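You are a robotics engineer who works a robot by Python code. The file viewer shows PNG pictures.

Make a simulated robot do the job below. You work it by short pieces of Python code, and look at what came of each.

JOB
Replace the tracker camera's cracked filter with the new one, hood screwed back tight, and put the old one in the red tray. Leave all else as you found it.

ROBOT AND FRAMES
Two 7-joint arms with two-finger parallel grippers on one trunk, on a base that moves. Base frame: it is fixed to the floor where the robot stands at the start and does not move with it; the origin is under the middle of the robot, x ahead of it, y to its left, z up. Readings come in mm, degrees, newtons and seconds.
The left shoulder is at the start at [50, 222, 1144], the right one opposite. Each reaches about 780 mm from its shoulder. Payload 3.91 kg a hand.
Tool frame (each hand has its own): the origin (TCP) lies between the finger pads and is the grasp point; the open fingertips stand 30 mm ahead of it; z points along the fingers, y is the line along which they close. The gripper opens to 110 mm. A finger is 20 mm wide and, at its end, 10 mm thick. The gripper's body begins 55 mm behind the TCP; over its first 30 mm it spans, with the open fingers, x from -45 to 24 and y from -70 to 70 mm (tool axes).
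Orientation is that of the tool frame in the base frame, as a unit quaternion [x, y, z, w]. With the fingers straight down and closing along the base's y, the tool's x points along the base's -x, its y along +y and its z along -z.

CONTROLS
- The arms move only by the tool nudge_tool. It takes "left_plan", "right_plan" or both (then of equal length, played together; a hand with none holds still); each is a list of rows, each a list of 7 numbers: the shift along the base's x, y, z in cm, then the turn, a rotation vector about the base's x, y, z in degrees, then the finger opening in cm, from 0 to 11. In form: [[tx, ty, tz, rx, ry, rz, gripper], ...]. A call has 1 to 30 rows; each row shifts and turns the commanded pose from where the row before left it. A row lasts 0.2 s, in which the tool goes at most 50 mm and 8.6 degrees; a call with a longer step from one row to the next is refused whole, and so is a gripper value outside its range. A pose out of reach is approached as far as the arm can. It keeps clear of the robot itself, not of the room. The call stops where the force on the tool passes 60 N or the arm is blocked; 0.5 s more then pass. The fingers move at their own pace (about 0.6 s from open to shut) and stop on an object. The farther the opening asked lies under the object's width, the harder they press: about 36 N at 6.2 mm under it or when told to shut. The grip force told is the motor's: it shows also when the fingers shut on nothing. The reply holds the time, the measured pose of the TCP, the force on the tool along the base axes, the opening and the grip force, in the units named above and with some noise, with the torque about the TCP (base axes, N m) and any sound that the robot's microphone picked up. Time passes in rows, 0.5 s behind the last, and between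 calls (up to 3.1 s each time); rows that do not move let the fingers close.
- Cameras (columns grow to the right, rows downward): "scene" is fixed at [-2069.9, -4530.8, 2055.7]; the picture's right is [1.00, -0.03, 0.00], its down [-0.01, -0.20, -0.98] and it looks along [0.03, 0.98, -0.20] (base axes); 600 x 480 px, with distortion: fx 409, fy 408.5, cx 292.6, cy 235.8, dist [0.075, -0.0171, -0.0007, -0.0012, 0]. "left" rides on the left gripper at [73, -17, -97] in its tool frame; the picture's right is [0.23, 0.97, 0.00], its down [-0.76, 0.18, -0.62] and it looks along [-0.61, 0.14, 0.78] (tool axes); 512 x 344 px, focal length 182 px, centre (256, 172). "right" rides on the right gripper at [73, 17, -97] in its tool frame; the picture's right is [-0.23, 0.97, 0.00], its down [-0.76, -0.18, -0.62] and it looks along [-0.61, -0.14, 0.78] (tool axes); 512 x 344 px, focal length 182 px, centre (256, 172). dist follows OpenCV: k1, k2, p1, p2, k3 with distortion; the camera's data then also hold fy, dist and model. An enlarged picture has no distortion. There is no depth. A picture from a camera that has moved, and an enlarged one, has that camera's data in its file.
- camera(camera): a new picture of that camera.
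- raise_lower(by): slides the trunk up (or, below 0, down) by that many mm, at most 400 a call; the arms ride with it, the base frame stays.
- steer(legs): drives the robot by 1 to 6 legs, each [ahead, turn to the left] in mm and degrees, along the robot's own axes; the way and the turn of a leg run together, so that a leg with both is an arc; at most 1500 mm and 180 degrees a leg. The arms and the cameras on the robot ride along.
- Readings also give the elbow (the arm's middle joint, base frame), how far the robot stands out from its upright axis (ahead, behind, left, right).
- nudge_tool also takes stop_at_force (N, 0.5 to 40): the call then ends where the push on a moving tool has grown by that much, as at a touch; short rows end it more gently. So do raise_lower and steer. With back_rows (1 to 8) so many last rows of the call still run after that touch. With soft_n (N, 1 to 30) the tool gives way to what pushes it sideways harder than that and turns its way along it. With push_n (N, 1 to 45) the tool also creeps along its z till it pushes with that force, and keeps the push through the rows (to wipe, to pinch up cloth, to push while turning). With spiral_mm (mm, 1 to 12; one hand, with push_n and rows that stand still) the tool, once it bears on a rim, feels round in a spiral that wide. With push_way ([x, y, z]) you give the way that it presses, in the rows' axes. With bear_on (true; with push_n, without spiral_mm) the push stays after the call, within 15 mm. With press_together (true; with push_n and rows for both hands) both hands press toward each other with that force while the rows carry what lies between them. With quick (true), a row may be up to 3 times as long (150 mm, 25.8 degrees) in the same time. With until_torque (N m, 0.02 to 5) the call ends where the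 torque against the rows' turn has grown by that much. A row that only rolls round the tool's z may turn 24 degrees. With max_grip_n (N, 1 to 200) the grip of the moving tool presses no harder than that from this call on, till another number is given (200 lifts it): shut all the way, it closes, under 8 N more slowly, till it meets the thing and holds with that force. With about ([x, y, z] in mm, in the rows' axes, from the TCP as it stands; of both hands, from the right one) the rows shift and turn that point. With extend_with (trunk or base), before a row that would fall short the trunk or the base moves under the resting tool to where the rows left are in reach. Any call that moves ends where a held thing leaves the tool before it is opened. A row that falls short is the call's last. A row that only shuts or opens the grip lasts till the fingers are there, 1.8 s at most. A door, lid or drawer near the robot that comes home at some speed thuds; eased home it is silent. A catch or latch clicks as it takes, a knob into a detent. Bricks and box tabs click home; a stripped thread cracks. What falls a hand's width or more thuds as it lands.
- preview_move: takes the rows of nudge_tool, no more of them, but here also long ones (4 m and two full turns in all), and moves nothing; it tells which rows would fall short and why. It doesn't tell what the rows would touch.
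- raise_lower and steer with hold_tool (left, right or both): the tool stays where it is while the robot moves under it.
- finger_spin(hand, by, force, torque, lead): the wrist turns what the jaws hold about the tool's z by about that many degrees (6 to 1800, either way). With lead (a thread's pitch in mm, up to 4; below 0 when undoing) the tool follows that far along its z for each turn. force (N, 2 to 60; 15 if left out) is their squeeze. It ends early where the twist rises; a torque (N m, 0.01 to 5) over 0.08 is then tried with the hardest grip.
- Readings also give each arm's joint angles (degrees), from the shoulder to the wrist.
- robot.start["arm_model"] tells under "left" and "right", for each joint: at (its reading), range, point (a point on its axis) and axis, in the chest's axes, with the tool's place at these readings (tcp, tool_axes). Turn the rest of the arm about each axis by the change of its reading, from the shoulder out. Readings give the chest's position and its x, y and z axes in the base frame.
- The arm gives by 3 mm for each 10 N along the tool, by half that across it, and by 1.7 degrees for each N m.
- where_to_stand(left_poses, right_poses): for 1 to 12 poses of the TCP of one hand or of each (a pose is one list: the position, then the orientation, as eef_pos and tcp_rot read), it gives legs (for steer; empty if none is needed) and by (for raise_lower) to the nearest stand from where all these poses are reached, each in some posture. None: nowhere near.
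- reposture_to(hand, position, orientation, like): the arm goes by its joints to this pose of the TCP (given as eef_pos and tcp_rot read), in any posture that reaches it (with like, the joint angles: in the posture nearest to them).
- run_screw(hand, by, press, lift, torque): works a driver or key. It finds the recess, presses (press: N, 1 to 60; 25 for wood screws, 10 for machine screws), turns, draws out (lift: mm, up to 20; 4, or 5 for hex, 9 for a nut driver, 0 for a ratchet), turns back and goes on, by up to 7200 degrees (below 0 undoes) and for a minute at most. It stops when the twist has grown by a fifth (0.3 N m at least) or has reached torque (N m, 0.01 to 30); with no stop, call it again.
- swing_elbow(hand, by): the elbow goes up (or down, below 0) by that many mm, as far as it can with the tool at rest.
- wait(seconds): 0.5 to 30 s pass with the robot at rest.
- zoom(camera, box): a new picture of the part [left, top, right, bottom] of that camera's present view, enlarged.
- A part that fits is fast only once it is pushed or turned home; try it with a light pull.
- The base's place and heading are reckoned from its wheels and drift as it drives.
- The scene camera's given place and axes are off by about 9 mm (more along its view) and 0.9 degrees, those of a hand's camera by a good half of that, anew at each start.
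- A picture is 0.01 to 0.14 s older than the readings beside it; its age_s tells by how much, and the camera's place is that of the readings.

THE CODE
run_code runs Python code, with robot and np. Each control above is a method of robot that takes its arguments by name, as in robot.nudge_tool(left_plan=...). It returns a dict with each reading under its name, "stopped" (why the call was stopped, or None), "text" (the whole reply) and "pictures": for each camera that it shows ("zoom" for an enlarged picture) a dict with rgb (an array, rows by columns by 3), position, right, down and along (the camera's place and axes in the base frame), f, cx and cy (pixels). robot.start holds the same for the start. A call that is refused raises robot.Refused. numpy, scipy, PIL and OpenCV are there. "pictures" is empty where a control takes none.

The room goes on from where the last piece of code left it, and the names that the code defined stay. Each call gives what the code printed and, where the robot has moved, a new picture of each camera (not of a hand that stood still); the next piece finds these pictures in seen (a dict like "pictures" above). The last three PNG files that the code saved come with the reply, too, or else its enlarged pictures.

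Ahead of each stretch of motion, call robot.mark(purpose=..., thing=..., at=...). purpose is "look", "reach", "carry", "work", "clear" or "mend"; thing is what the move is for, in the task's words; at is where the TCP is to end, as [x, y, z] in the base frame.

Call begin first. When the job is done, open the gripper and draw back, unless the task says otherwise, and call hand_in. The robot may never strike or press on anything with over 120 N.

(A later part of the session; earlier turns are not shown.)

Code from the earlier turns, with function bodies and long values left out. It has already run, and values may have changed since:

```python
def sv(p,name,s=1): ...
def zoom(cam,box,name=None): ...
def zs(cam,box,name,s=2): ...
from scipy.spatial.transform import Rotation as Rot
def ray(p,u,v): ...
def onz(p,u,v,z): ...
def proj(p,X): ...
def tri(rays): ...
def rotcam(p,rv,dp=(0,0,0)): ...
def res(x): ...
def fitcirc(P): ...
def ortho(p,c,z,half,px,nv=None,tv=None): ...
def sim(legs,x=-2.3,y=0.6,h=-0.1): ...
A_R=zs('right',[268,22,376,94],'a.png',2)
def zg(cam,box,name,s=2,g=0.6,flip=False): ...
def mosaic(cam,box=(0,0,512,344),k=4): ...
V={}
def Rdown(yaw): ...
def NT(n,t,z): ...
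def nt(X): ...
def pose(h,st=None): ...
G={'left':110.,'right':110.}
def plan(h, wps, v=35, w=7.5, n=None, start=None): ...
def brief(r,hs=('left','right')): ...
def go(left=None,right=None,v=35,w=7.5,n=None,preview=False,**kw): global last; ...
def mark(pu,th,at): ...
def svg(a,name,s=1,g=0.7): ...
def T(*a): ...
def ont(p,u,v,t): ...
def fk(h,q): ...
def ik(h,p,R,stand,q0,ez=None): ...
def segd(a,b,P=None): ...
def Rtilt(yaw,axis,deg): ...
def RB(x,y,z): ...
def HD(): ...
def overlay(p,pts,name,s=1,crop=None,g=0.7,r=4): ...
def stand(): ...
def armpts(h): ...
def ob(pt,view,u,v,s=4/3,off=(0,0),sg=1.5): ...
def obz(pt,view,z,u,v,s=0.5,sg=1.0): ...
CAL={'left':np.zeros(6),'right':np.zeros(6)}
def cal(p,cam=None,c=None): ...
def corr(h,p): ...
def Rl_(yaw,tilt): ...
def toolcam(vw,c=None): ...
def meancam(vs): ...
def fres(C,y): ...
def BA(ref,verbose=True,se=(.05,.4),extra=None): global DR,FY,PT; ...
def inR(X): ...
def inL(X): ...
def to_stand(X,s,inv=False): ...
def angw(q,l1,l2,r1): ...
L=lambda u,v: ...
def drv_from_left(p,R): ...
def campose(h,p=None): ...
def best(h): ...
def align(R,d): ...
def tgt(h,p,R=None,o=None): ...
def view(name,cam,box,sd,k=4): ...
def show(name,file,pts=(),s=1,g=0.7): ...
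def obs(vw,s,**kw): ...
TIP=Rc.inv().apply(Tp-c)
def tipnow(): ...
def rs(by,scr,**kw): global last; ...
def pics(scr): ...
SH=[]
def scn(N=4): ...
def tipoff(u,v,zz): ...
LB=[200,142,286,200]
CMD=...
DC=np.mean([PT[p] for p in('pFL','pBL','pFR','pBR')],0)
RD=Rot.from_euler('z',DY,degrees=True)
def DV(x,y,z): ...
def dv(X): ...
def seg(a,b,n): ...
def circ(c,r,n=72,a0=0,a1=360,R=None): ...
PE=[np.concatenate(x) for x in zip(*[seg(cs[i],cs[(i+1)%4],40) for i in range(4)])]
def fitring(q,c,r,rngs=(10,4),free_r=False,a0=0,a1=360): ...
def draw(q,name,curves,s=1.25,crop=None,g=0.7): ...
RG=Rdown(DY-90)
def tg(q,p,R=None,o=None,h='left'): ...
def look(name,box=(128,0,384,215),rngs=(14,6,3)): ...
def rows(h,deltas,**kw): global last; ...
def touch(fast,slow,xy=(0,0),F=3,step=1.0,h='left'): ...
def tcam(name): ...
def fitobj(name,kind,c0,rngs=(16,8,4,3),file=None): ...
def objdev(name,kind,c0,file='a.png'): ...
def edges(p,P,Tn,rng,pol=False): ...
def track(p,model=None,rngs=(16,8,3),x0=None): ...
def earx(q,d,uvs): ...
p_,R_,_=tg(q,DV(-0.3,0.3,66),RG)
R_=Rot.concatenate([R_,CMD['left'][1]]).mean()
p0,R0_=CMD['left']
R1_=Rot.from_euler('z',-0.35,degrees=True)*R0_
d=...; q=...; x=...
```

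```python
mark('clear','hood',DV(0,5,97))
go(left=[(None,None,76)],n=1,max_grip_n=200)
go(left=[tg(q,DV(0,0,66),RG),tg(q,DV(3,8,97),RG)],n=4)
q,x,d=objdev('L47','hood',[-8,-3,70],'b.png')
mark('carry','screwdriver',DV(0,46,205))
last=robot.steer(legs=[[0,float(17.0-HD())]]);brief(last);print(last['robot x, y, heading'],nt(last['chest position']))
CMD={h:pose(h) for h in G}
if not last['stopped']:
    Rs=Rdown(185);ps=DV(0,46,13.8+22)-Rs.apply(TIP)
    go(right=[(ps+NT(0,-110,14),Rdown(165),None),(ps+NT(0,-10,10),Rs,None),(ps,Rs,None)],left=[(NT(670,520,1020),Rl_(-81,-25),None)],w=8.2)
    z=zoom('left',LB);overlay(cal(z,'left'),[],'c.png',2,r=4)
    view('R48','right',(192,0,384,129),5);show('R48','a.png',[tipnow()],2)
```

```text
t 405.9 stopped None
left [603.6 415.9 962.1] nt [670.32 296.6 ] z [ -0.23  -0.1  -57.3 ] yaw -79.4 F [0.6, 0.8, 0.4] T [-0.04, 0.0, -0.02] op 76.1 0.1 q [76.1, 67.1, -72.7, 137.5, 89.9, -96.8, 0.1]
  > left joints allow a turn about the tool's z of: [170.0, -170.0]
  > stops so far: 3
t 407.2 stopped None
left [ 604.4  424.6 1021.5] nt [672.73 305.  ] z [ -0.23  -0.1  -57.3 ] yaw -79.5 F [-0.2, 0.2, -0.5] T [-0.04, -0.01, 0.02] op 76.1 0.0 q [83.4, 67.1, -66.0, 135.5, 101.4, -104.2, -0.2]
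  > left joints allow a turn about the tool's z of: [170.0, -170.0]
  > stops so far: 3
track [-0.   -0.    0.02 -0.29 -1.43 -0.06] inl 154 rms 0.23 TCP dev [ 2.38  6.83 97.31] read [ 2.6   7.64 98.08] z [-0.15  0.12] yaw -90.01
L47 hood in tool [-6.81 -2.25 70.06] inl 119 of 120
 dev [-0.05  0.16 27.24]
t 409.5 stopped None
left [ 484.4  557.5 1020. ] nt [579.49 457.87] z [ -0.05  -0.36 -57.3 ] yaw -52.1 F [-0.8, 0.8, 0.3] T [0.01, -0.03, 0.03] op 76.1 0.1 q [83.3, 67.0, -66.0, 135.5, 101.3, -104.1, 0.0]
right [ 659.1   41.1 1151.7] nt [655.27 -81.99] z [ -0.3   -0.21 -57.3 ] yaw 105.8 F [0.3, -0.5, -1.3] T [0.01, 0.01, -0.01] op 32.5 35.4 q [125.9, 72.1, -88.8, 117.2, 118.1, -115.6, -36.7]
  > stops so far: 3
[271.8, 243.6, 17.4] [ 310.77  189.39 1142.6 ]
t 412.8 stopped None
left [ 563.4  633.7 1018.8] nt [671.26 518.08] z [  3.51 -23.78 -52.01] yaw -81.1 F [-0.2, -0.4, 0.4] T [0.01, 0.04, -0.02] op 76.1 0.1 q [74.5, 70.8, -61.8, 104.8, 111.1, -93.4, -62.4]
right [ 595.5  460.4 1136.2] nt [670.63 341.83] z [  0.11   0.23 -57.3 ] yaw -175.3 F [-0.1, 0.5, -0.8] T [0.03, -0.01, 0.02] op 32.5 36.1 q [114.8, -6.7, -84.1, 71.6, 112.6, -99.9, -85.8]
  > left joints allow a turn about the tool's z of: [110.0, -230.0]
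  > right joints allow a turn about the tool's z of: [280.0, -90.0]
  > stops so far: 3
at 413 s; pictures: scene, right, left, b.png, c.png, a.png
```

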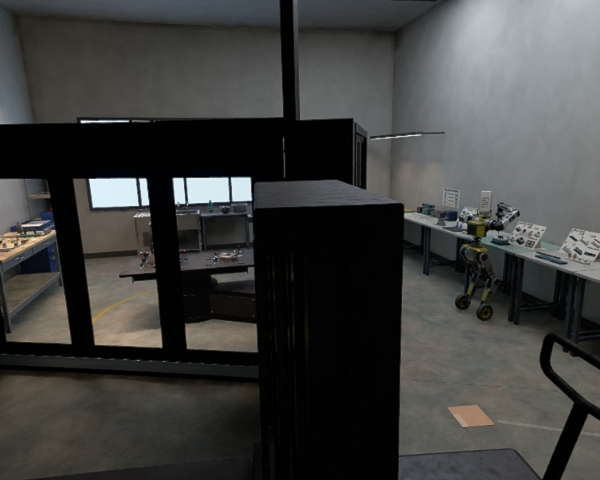

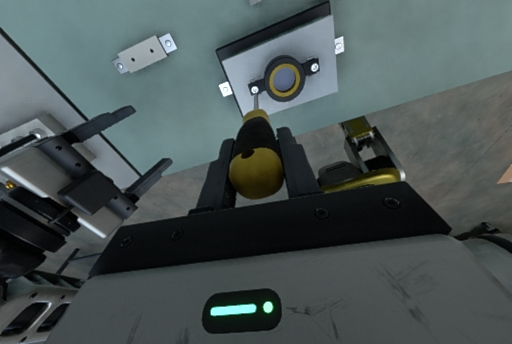

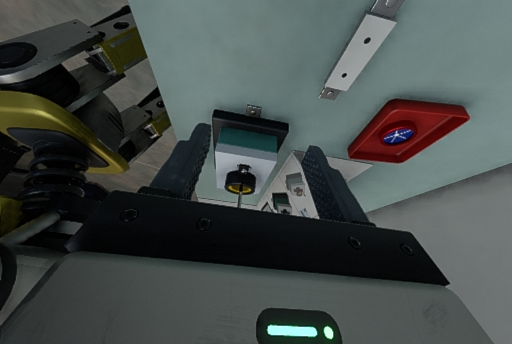

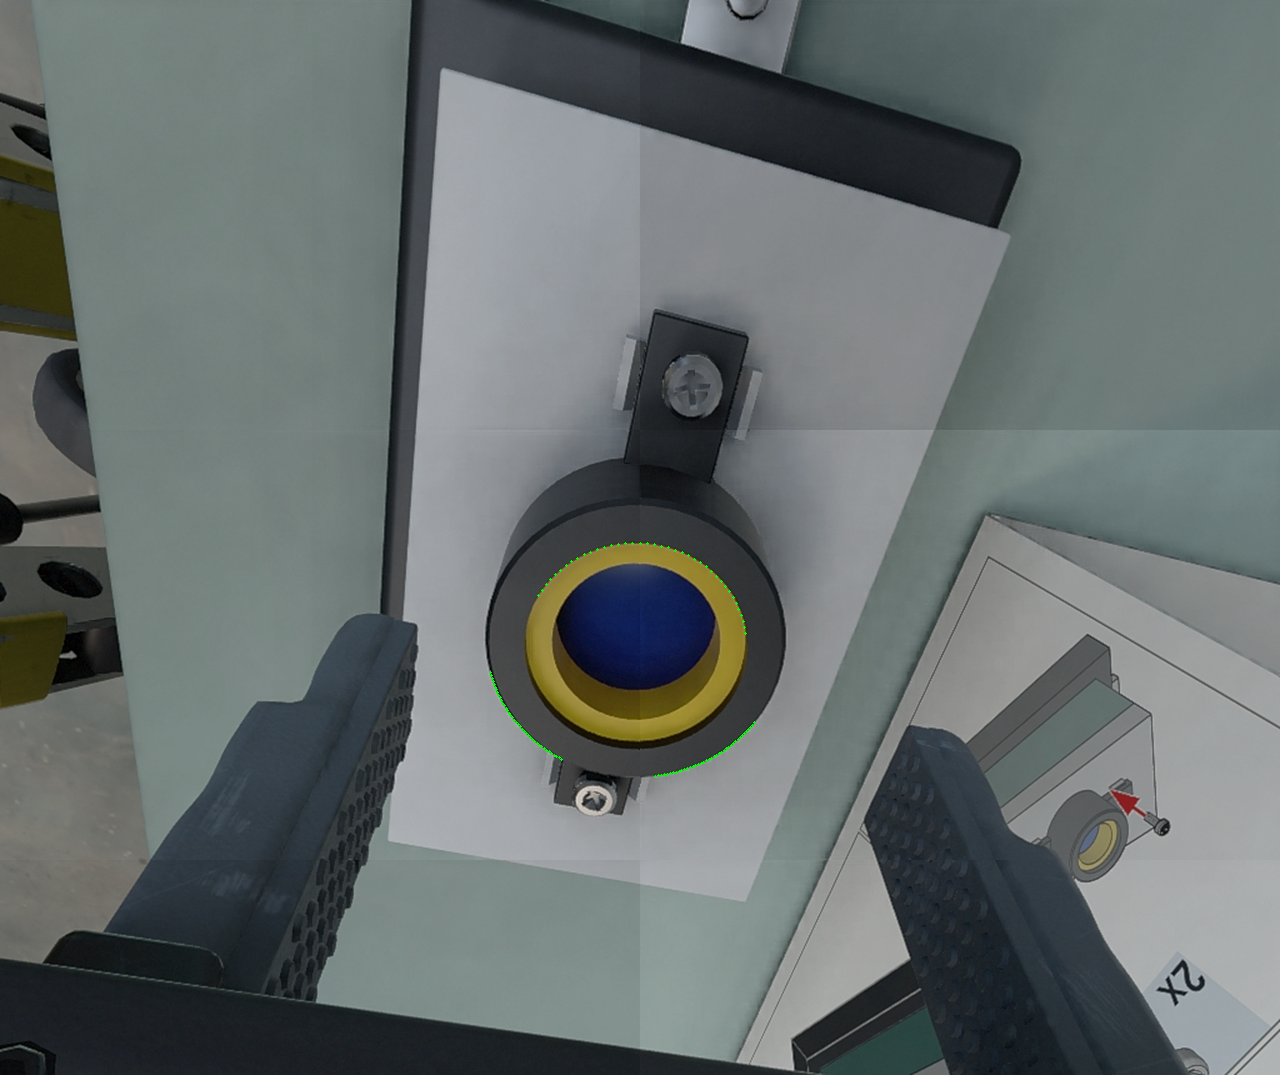

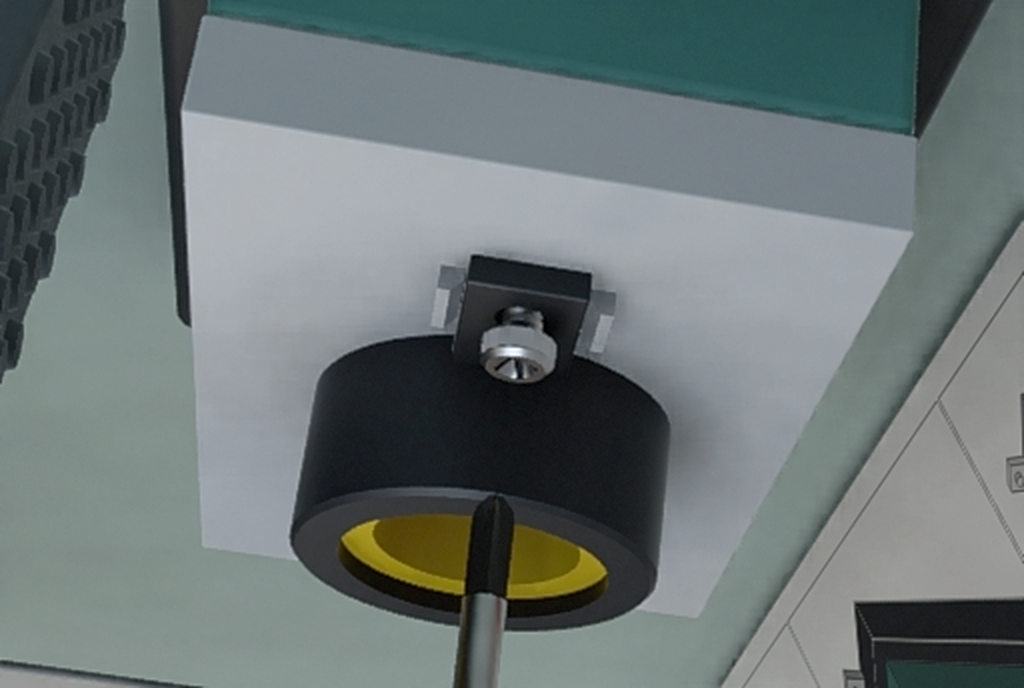

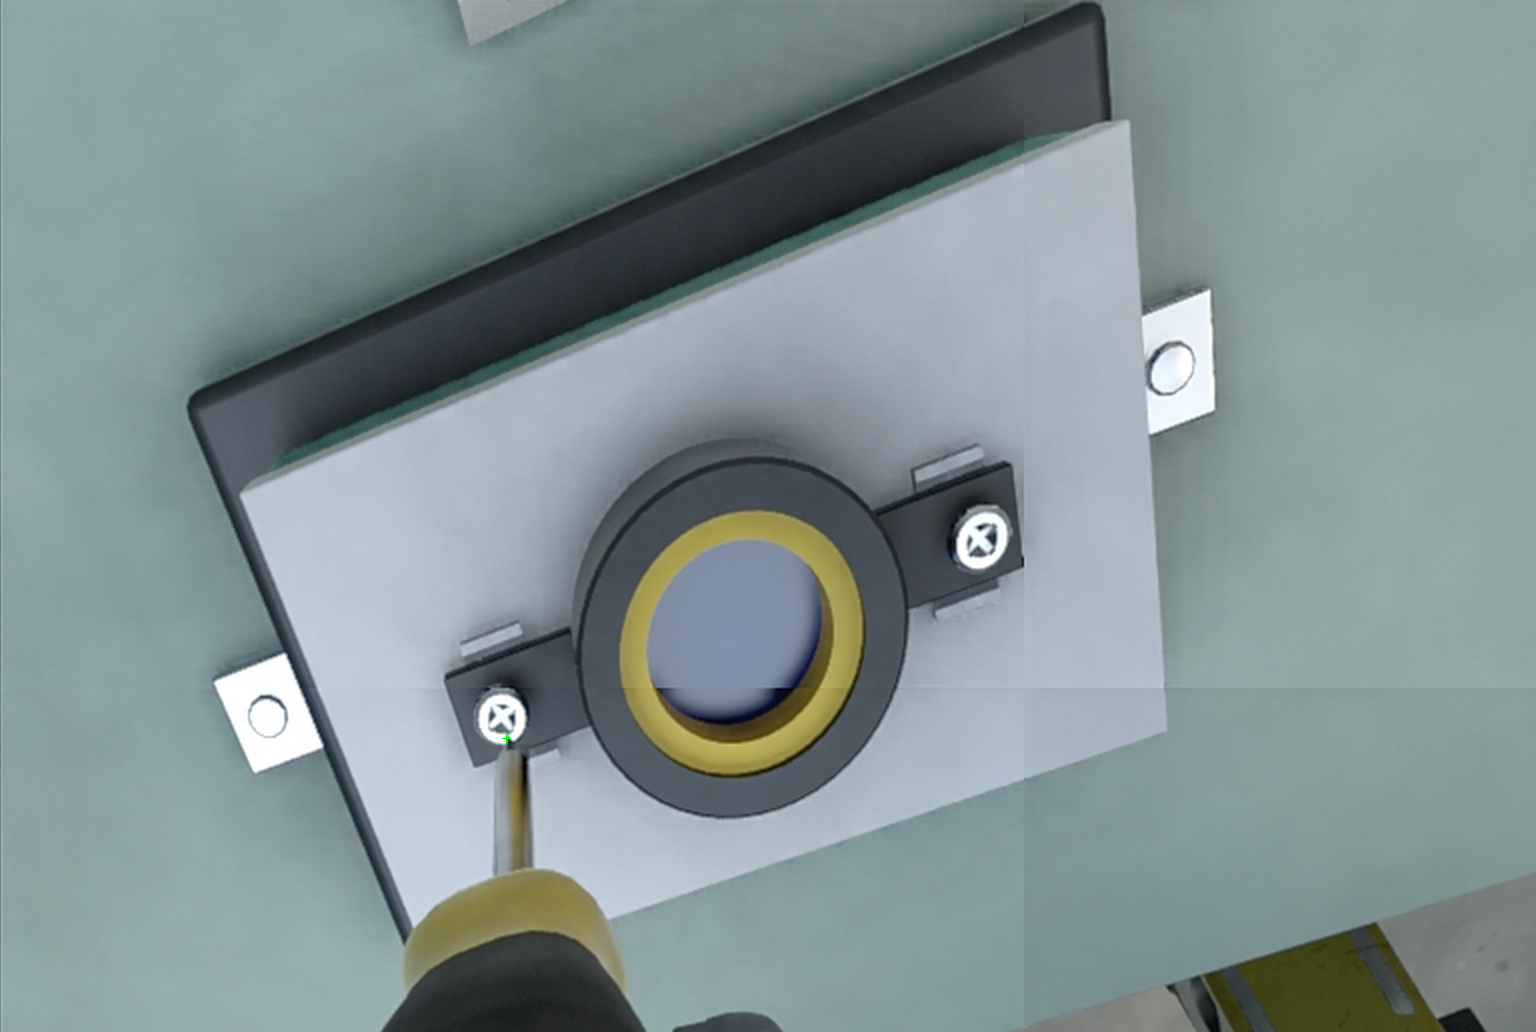

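```python
qr=cal(V['R48']);PT['sL']=onz(qr,768+502/2,718/2,DC[2]+13.8)-[0,0,4.5];PT['sR']=onz(qr,768+983/2,540/2,DC[2]+13.8)-[0,0,4.5]
print(dv(PT['sL']),dv(PT['sR']),[dv(onz(qr,768+u/2,v/2,DC[2])) for u,v in[(240,493),(1130,120),(1167,731)]])
e=PT['sL']+[0,0,4.5]-tipnow();print(nt(e))
mark('reach','hood screw',CMD['right'][0]+e+[0,0,4])
go(right=[(CMD['right'][0]+e+[0,0,4],None,None)],n=3)
print(nt(tipnow()-PT['sL']))
def pics2(scr):
    z=zoom('right',[215,65,300,122]);overlay(cal(z,'right'),[tipnow()],'a.png',2,r=8)
    z=zoom('left',LB);overlay(cal(z,'left'),[],'b.png',2,r=8)
pics2('sL')
```

```text
[-0.92 45.96  9.3 ] [ -0.79 -46.04   9.3 ] [array([48.63, 80.06,  0.  ]), array([ 48.86, -79.92,   0.  ]), array([-50.81, -79.91,   0.  ])]
[ -0.71   1.17 -17.82]
t 413.6 stopped None
right [ 592.9  461.6 1122.4] nt [668.29 343.49] z [  0.21   0.35 -57.3 ] yaw -175.3 F [0.6, -0.7, -1.0] T [0.02, 0.0, -0.03] op 32.5 36.3 q [113.6, -6.6, -84.6, 73.1, 111.7, -98.6, -84.8]
  > right joints allow a turn about the tool's z of: [280.0, -90.0]
  > stops so far: 3
[-0.77  0.69  9.8 ]
at 414 s; pictures: scene, right, a.png, b.png
```

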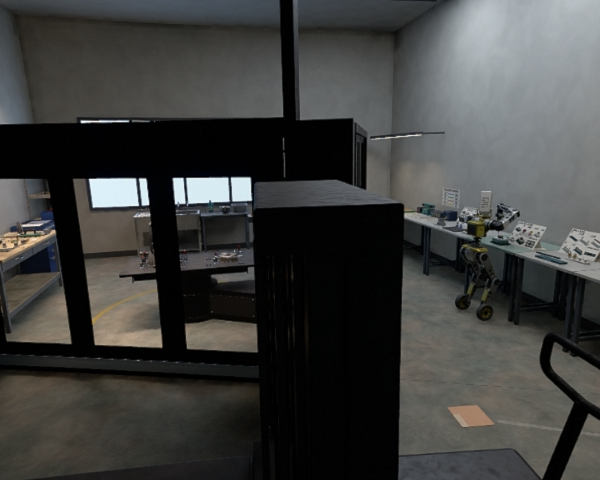

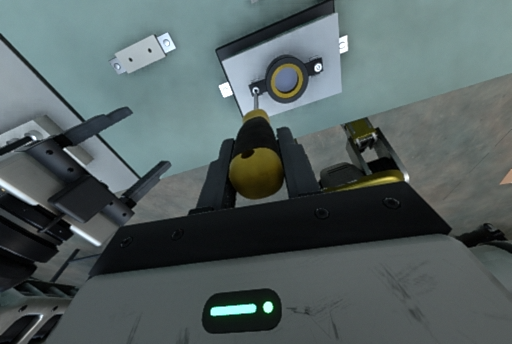

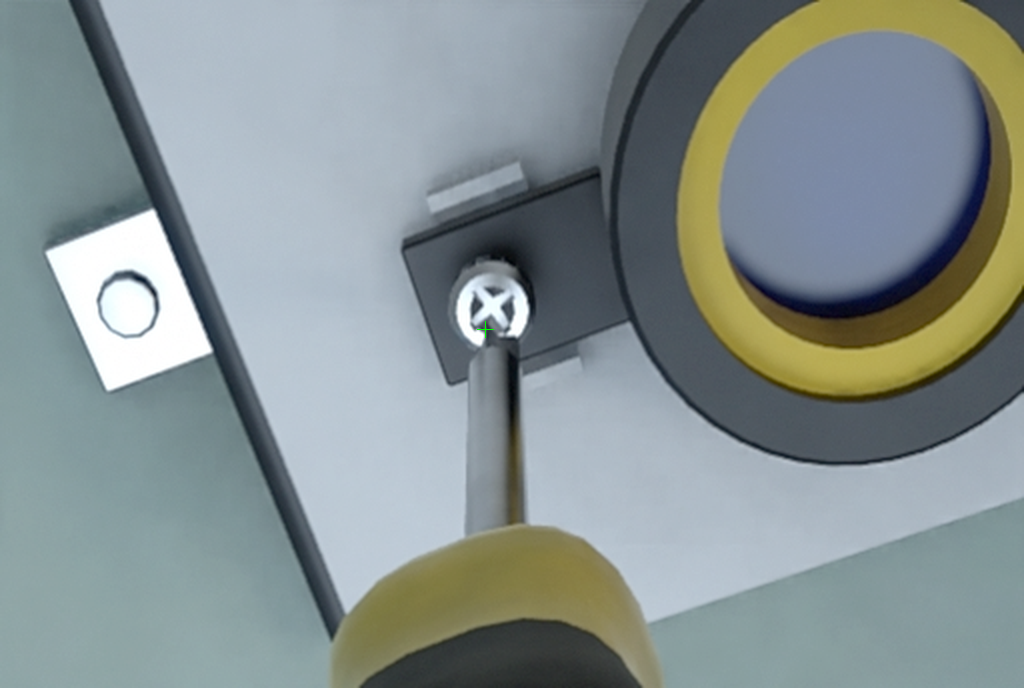

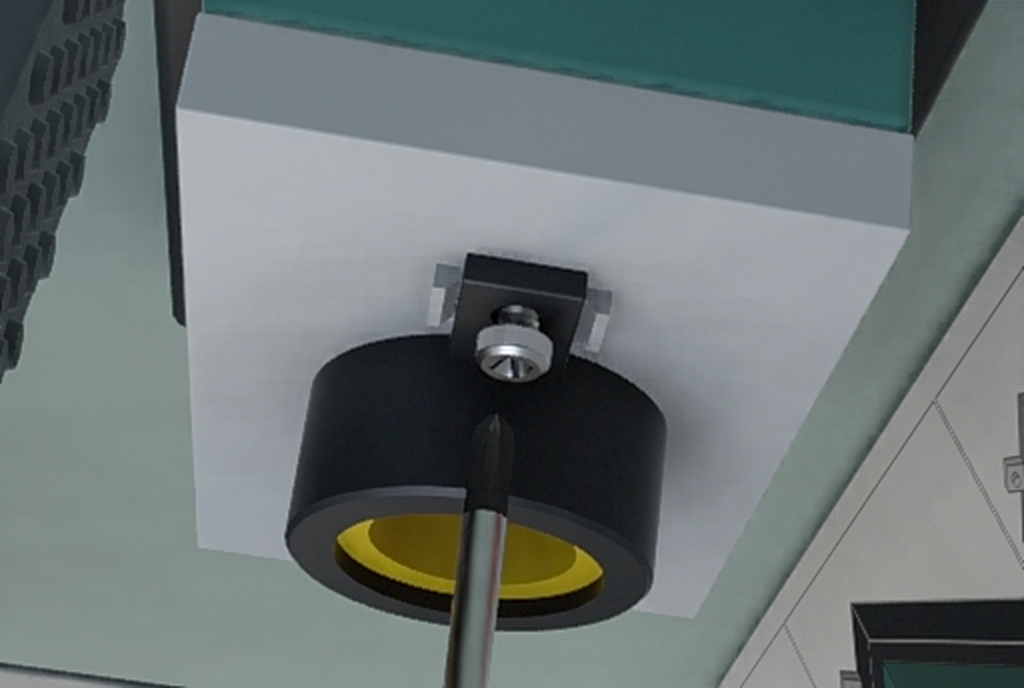

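```python
go(right=[(CMD['right'][0]+NT(1.3,-0.4,-2),None,None)],n=1)
mark('work','hood screw',PT['sL']+[0,0,178])
rs(2200,'sL');pics2('sL')
```

```text
t 414.1 stopped None
right [ 594.9  462.  1122.3] nt [670.33 343.51] z [  0.21   0.35 -57.3 ] yaw -175.3 F [0.4, 0.6, -0.8] T [-0.01, 0.01, 0.01] op 32.5 35.8 q [113.4, -6.6, -84.7, 73.1, 111.6, -98.6, -84.9]
  > right joints allow a turn about the tool's z of: [280.0, -90.0]
  > stops so far: 3
t 467.9 stopped None
right [ 594.1  462.9 1115. ] nt [669.72 344.55] z [ -0.31   0.41 -57.3 ] yaw -53.1 F [-0.5, -0.4, -1.2] T [0.01, -0.01, 0.01] op 32.9 36.4 q [121.8, -6.5, -96.3, 73.5, 123.3, -89.6, 148.7]
  > stops so far: 3
  > turned: 999.0
tip-screw [-1.15  1.92  0.69] wall 119
at 468 s; pictures: scene, right, a.png, b.png
```

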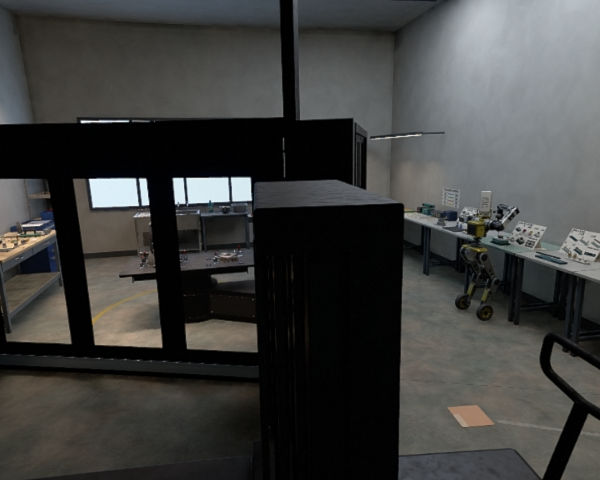

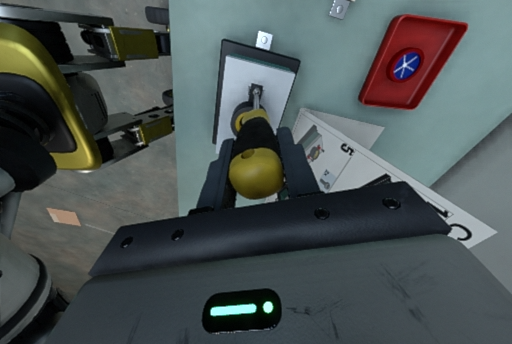

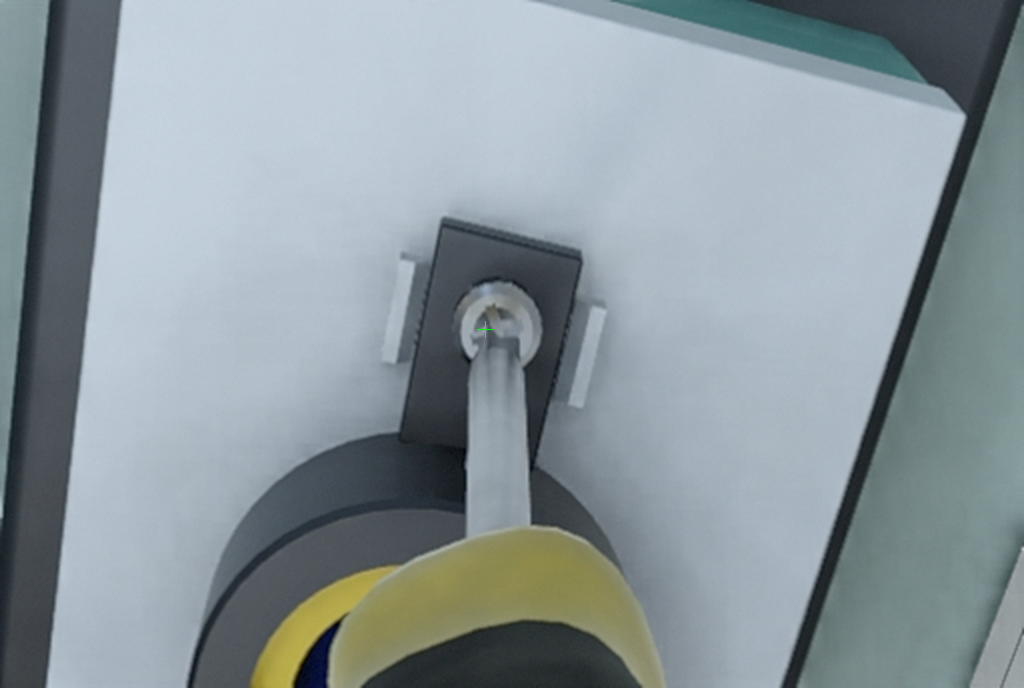

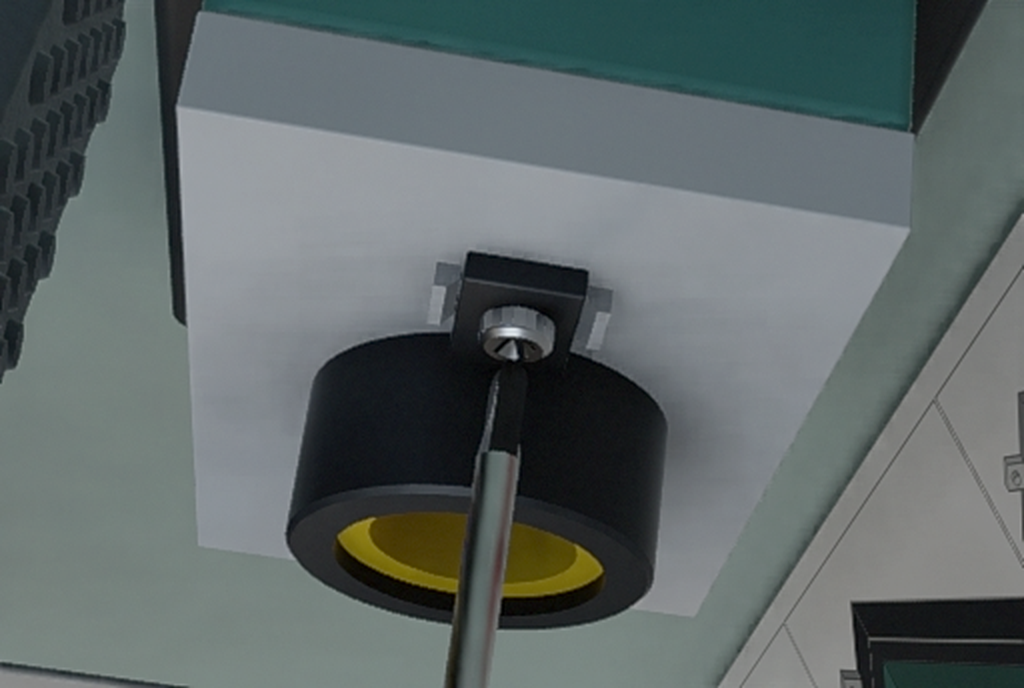

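```python
rs(1000,'sL',press=12);pics2('sL');print({a:b for a,b in last.items() if not a.startswith(('left','right','text','pictures'))})
```

```text
t 489.8 stopped the twist has grown
right [ 593.9  463.1 1109.3] nt [669.56 344.78] z [ -0.12  -0.23 -57.3 ] yaw -2.5 F [-0.5, -0.2, -0.6] T [-0.06, 0.06, -0.01] op 32.9 36.1 q [117.7, -6.8, -92.4, 73.6, 118.1, -92.6, 100.3]
  > stops so far: 3
  > turned: 478.0
  > stopped: the twist has grown
tip-screw [-0.14  0.05 -4.85] wall 55
{'stopped': 'the twist has grown', 'time': 489.8, 'trunk travel left (down, up)': [-384.0, 98.0], 'robot x, y, heading': [271.8, 243.7, 17.4], 'stands out': [462.0, 293.0, 564.0, 293.0], 'chest position': [269.8, 243.6, 1142.9], 'chest axes': [[0.9542, 0.2992, 0.0001], [-0.2992, 0.9542, 0.0], [-0.0001, 0.0, 1.0]], 'stops so far': 3, 'turned': 478.0}
at 490 s; pictures: scene, right, a.png, b.png
```

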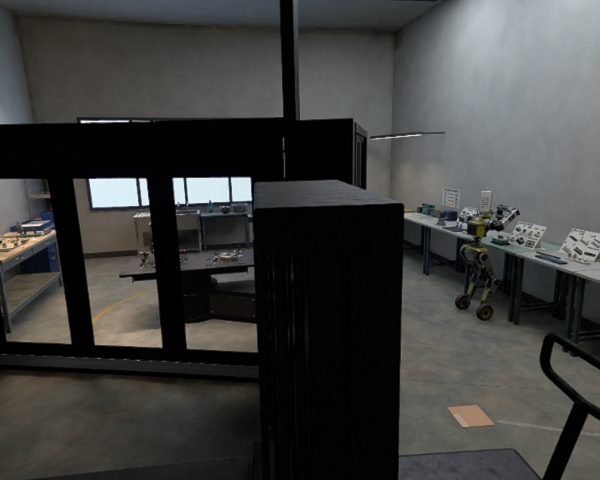

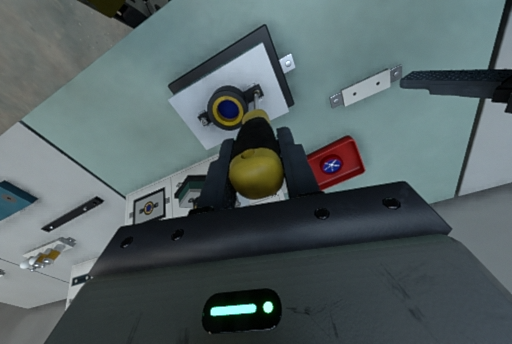

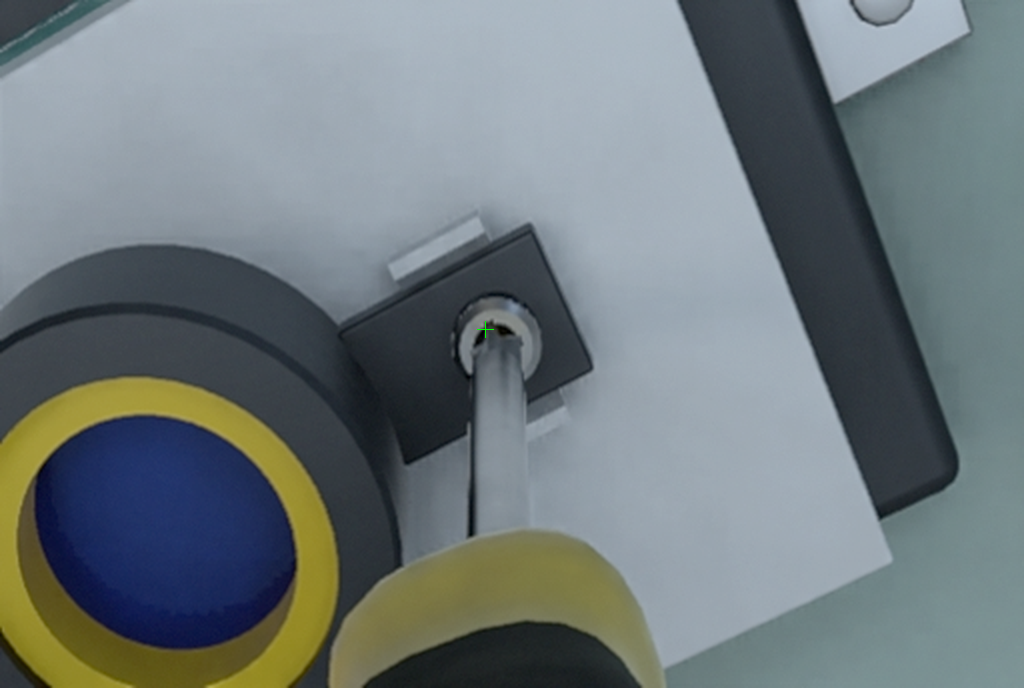

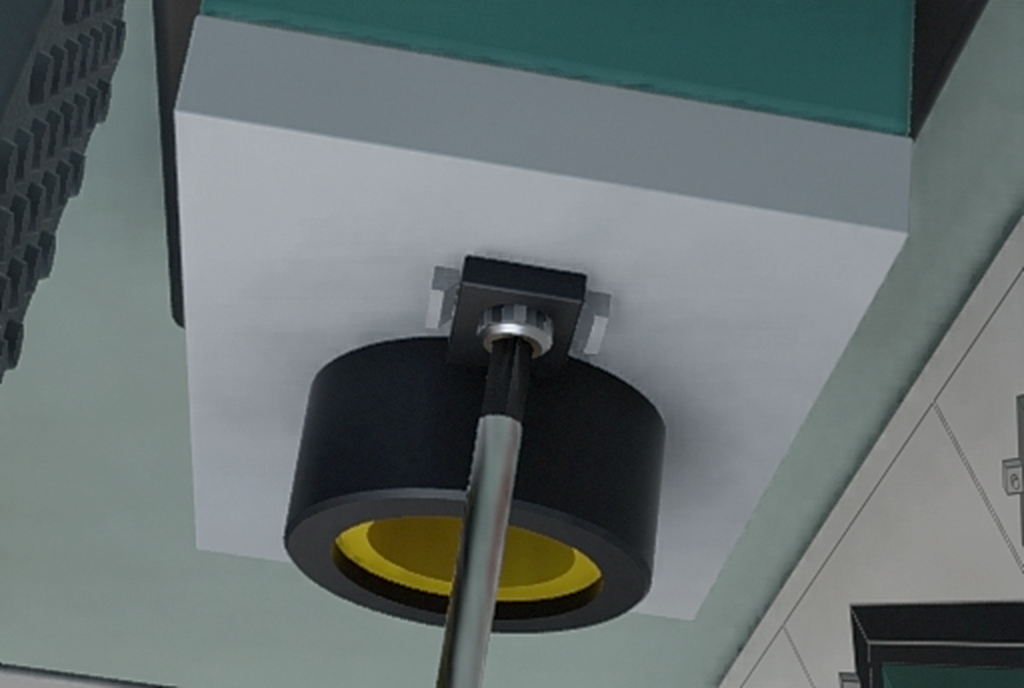

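```python
def snug(T=0.5,n=16,step=1.0):
    global last
    y0=pose('right')[1]
    last=robot.nudge_tool(right_plan=[[0,0,0,0,0,0,0]]*2+[[0,0,0,0,0,-step,0]]*n,push_n=14,until_torque=T);brief(last,['right']);CMD['right']=pose('right')
    print('turned',np.degrees((pose('right')[1]*y0.inv()).as_rotvec()))
snug();pics2('sL')
```

```text
t 494.8 stopped stopped in row 18 (right hand): the torque grew by the amount asked; the commanded pose is now the measured one
right [ 590.2  462.8 1109.7] nt [665.86 345.17] z [  0.26   0.19 -57.3 ] yaw -16.4 F [0.3, -0.4, -0.1] T [0.06, 0.01, 0.05] op 32.9 36.4 q [118.5, -6.5, -93.1, 74.6, 118.7, -91.4, 114.4]
  > right joints allow a turn about the tool's z of: [80.0, -290.0]
  > stops so far: 3
  > stopped in row 18 (right hand): the torque grew by the amount asked; the commanded pose is now the measured one
turned [  0.44  -0.38 -13.92]
at 495 s; pictures: scene, right, a.png, b.png
```

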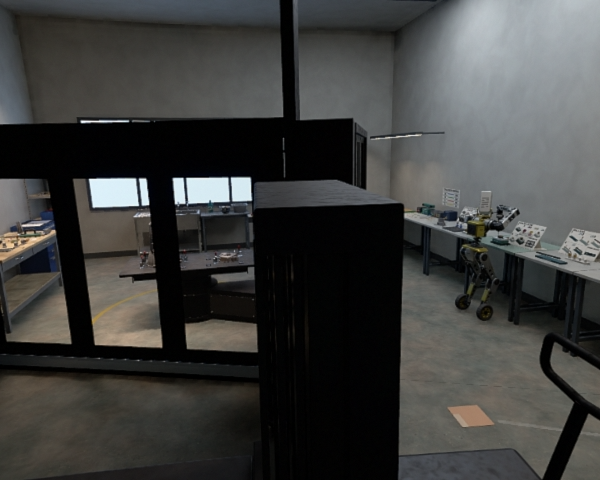

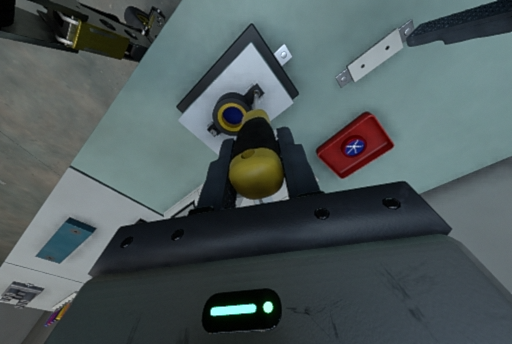

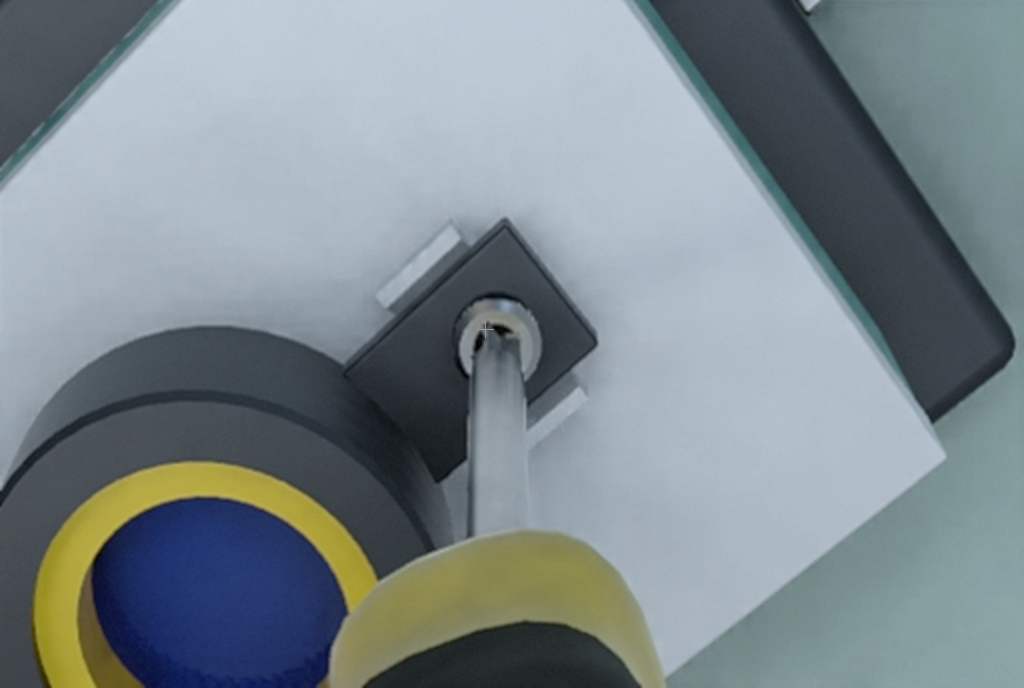

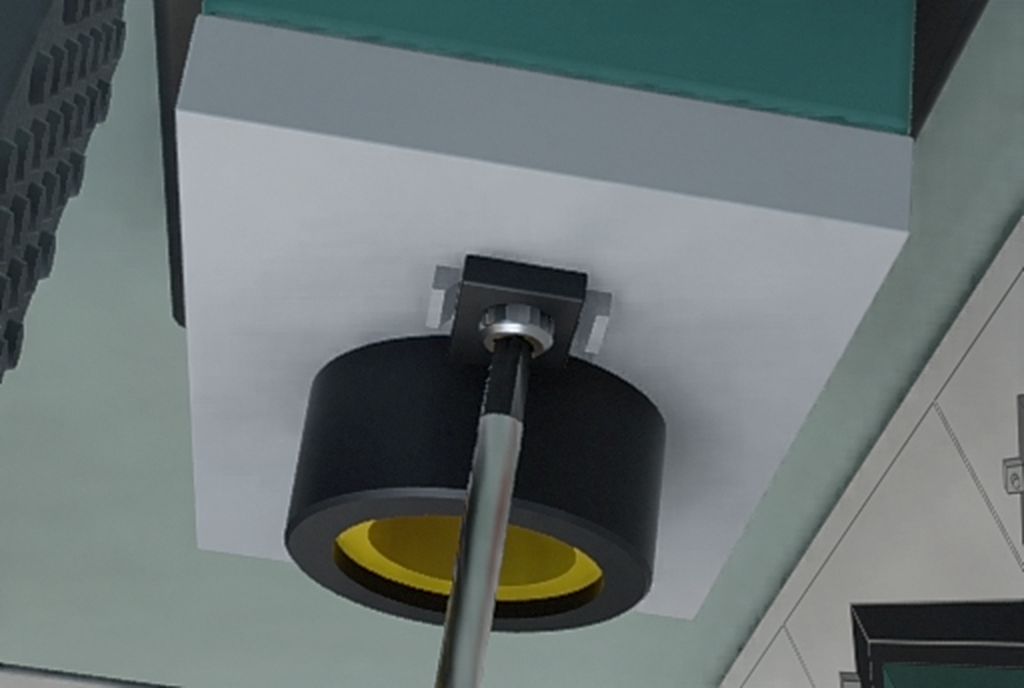

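```python
p0,R0_=CMD['right'];Rs=Rdown(50);ps=PT['sR']+[0,0,4.5+9]-Rs.apply(TIP)
mark('reach','hood screw',ps)
go(right=[(p0+[0,0,14],R0_,None),(p0+NT(1,-5,40),Rdown(-4),None),(ps+NT(0,6,24),Rdown(36),None),(ps,Rs,None)],n=11)
print(nt(tipnow()-PT['sR']));pics2('sR')
view('R49','right',(128,0,384,172),5)
def cross(q,X): return ortho(q,X,X[2],8,24,RD.apply([1,0,0]),RD.apply([0,1,0]))
oL=to_stand(DV(0,46,9.3),1);oR=to_stand(DV(0,-46,9.3),1);qa=cal(A_R,'right',CAL['right']+V['R1']['E'])
u,v=proj(cal(V['R49']),PT['sL'])/4;zz=cal(zoom('right',[float(u-32),float(v-22),float(u+32),float(v+22)]),'right')
svg(np.hstack([cross(qa,oL),cross(zz,PT['sL']),cross(qa,oR)]),'c.png',1,1)
```

```text
t 497.3 stopped None
right [ 611.9  372.1 1127.7] nt [670.35 252.02] z [  0.05  -0.1  -57.3 ] yaw 49.6 F [-0.6, 1.1, -0.4] T [-0.04, -0.05, 0.02] op 32.9 35.5 q [112.5, 10.8, -82.3, 92.5, 113.0, -100.4, 53.1]
  > right joints allow a turn about the tool's z of: [150.0, -230.0]
  > stops so far: 3
[-2.17 -0.18 13.16]
at 497 s; pictures: scene, right, a.png, b.png, c.png
```

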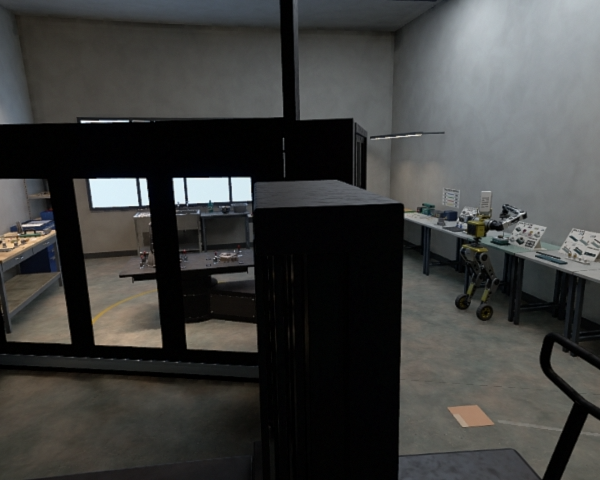

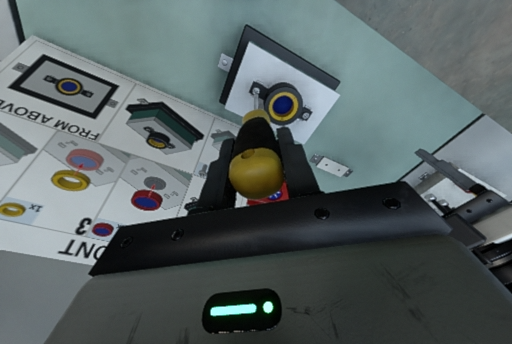

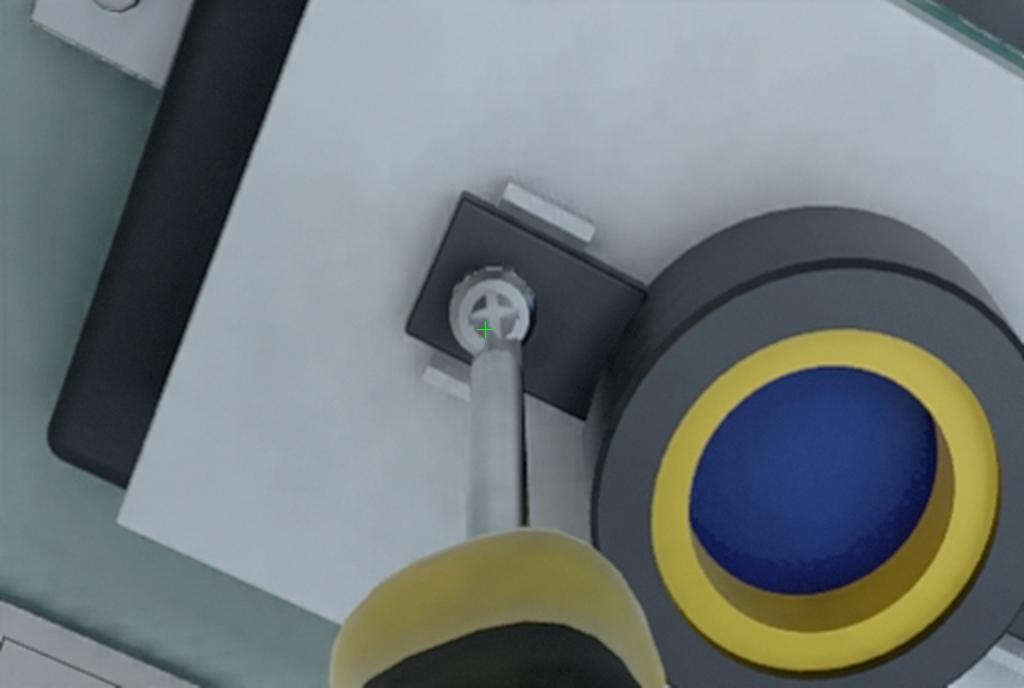

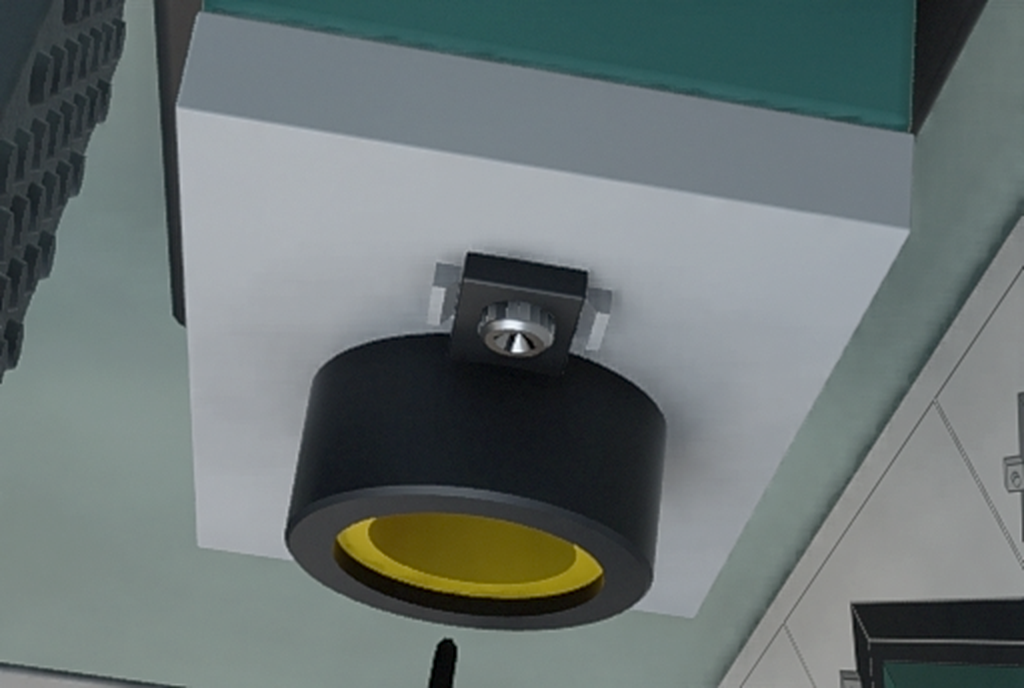

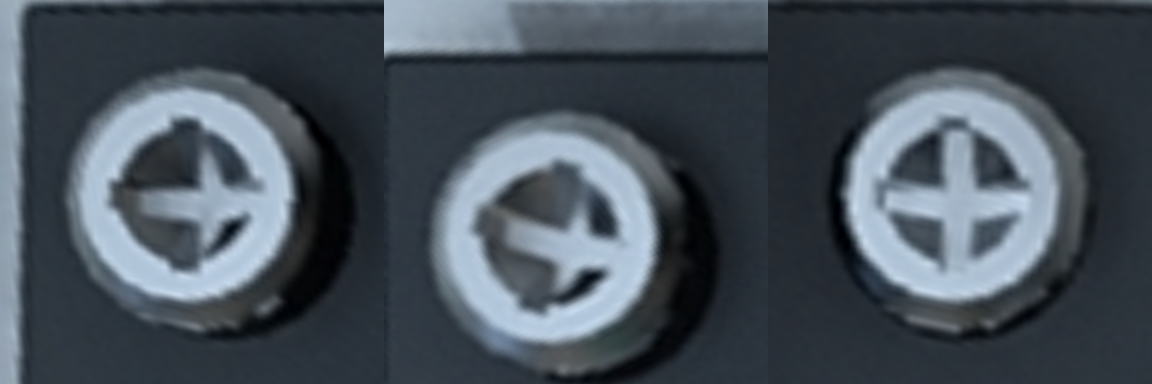

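```python
z=cal(zoom('right',[215,65,300,122]),'right');c,Rc=campose('right');o,dd=ray(z,497/2,342/2);o=Rc.inv().apply(o-c);dd=Rc.inv().apply(dd)
P=o+dd*(176.5-o[2])/dd[2];print(P,TIP);TIP=np.array([P[0],P[1],180.2])
e=tipoff(492,315,PT['sR'][2]+4.5)
go(right=[(CMD['right'][0]+e+[0,0,4.5],None,None)],n=1)
mark('work','hood screw',PT['sR']+[0,0,178])
rs(2200,'sR');pics('sR')
```

```text
[ -1.14  -0.03 176.5 ] [ -0.54  -1.27 180.68]
screw-tip [ 0.5  -0.35 -9.14]
t 497.8 stopped None
right [ 611.7  371.9 1120.7] nt [670.11 251.86] z [  0.05  -0.1  -57.3 ] yaw 49.6 F [-0.2, 0.7, 0.0] T [0.01, -0.02, -0.01] op 32.9 35.8 q [111.9, 11.0, -82.6, 92.9, 112.4, -99.9, 53.0]
  > right joints allow a turn about the tool's z of: [150.0, -230.0]
  > stops so far: 3
t 554.2 stopped None
right [ 611.4  373.3 1117.2] nt [670.08 253.29] z [ -0.28   0.3  -57.3 ] yaw -27.3 F [-1.0, 0.1, 0.7] T [-0.05, -0.02, 0.0] op 32.9 35.7 q [127.4, 10.7, -101.3, 93.7, 126.8, -85.0, 122.4]
  > stops so far: 3
  > turned: 683.0
tip-screw [-0.15  3.68  3.4 ] wall 97
at 554 s; pictures: scene, right, a.png, c.png
```

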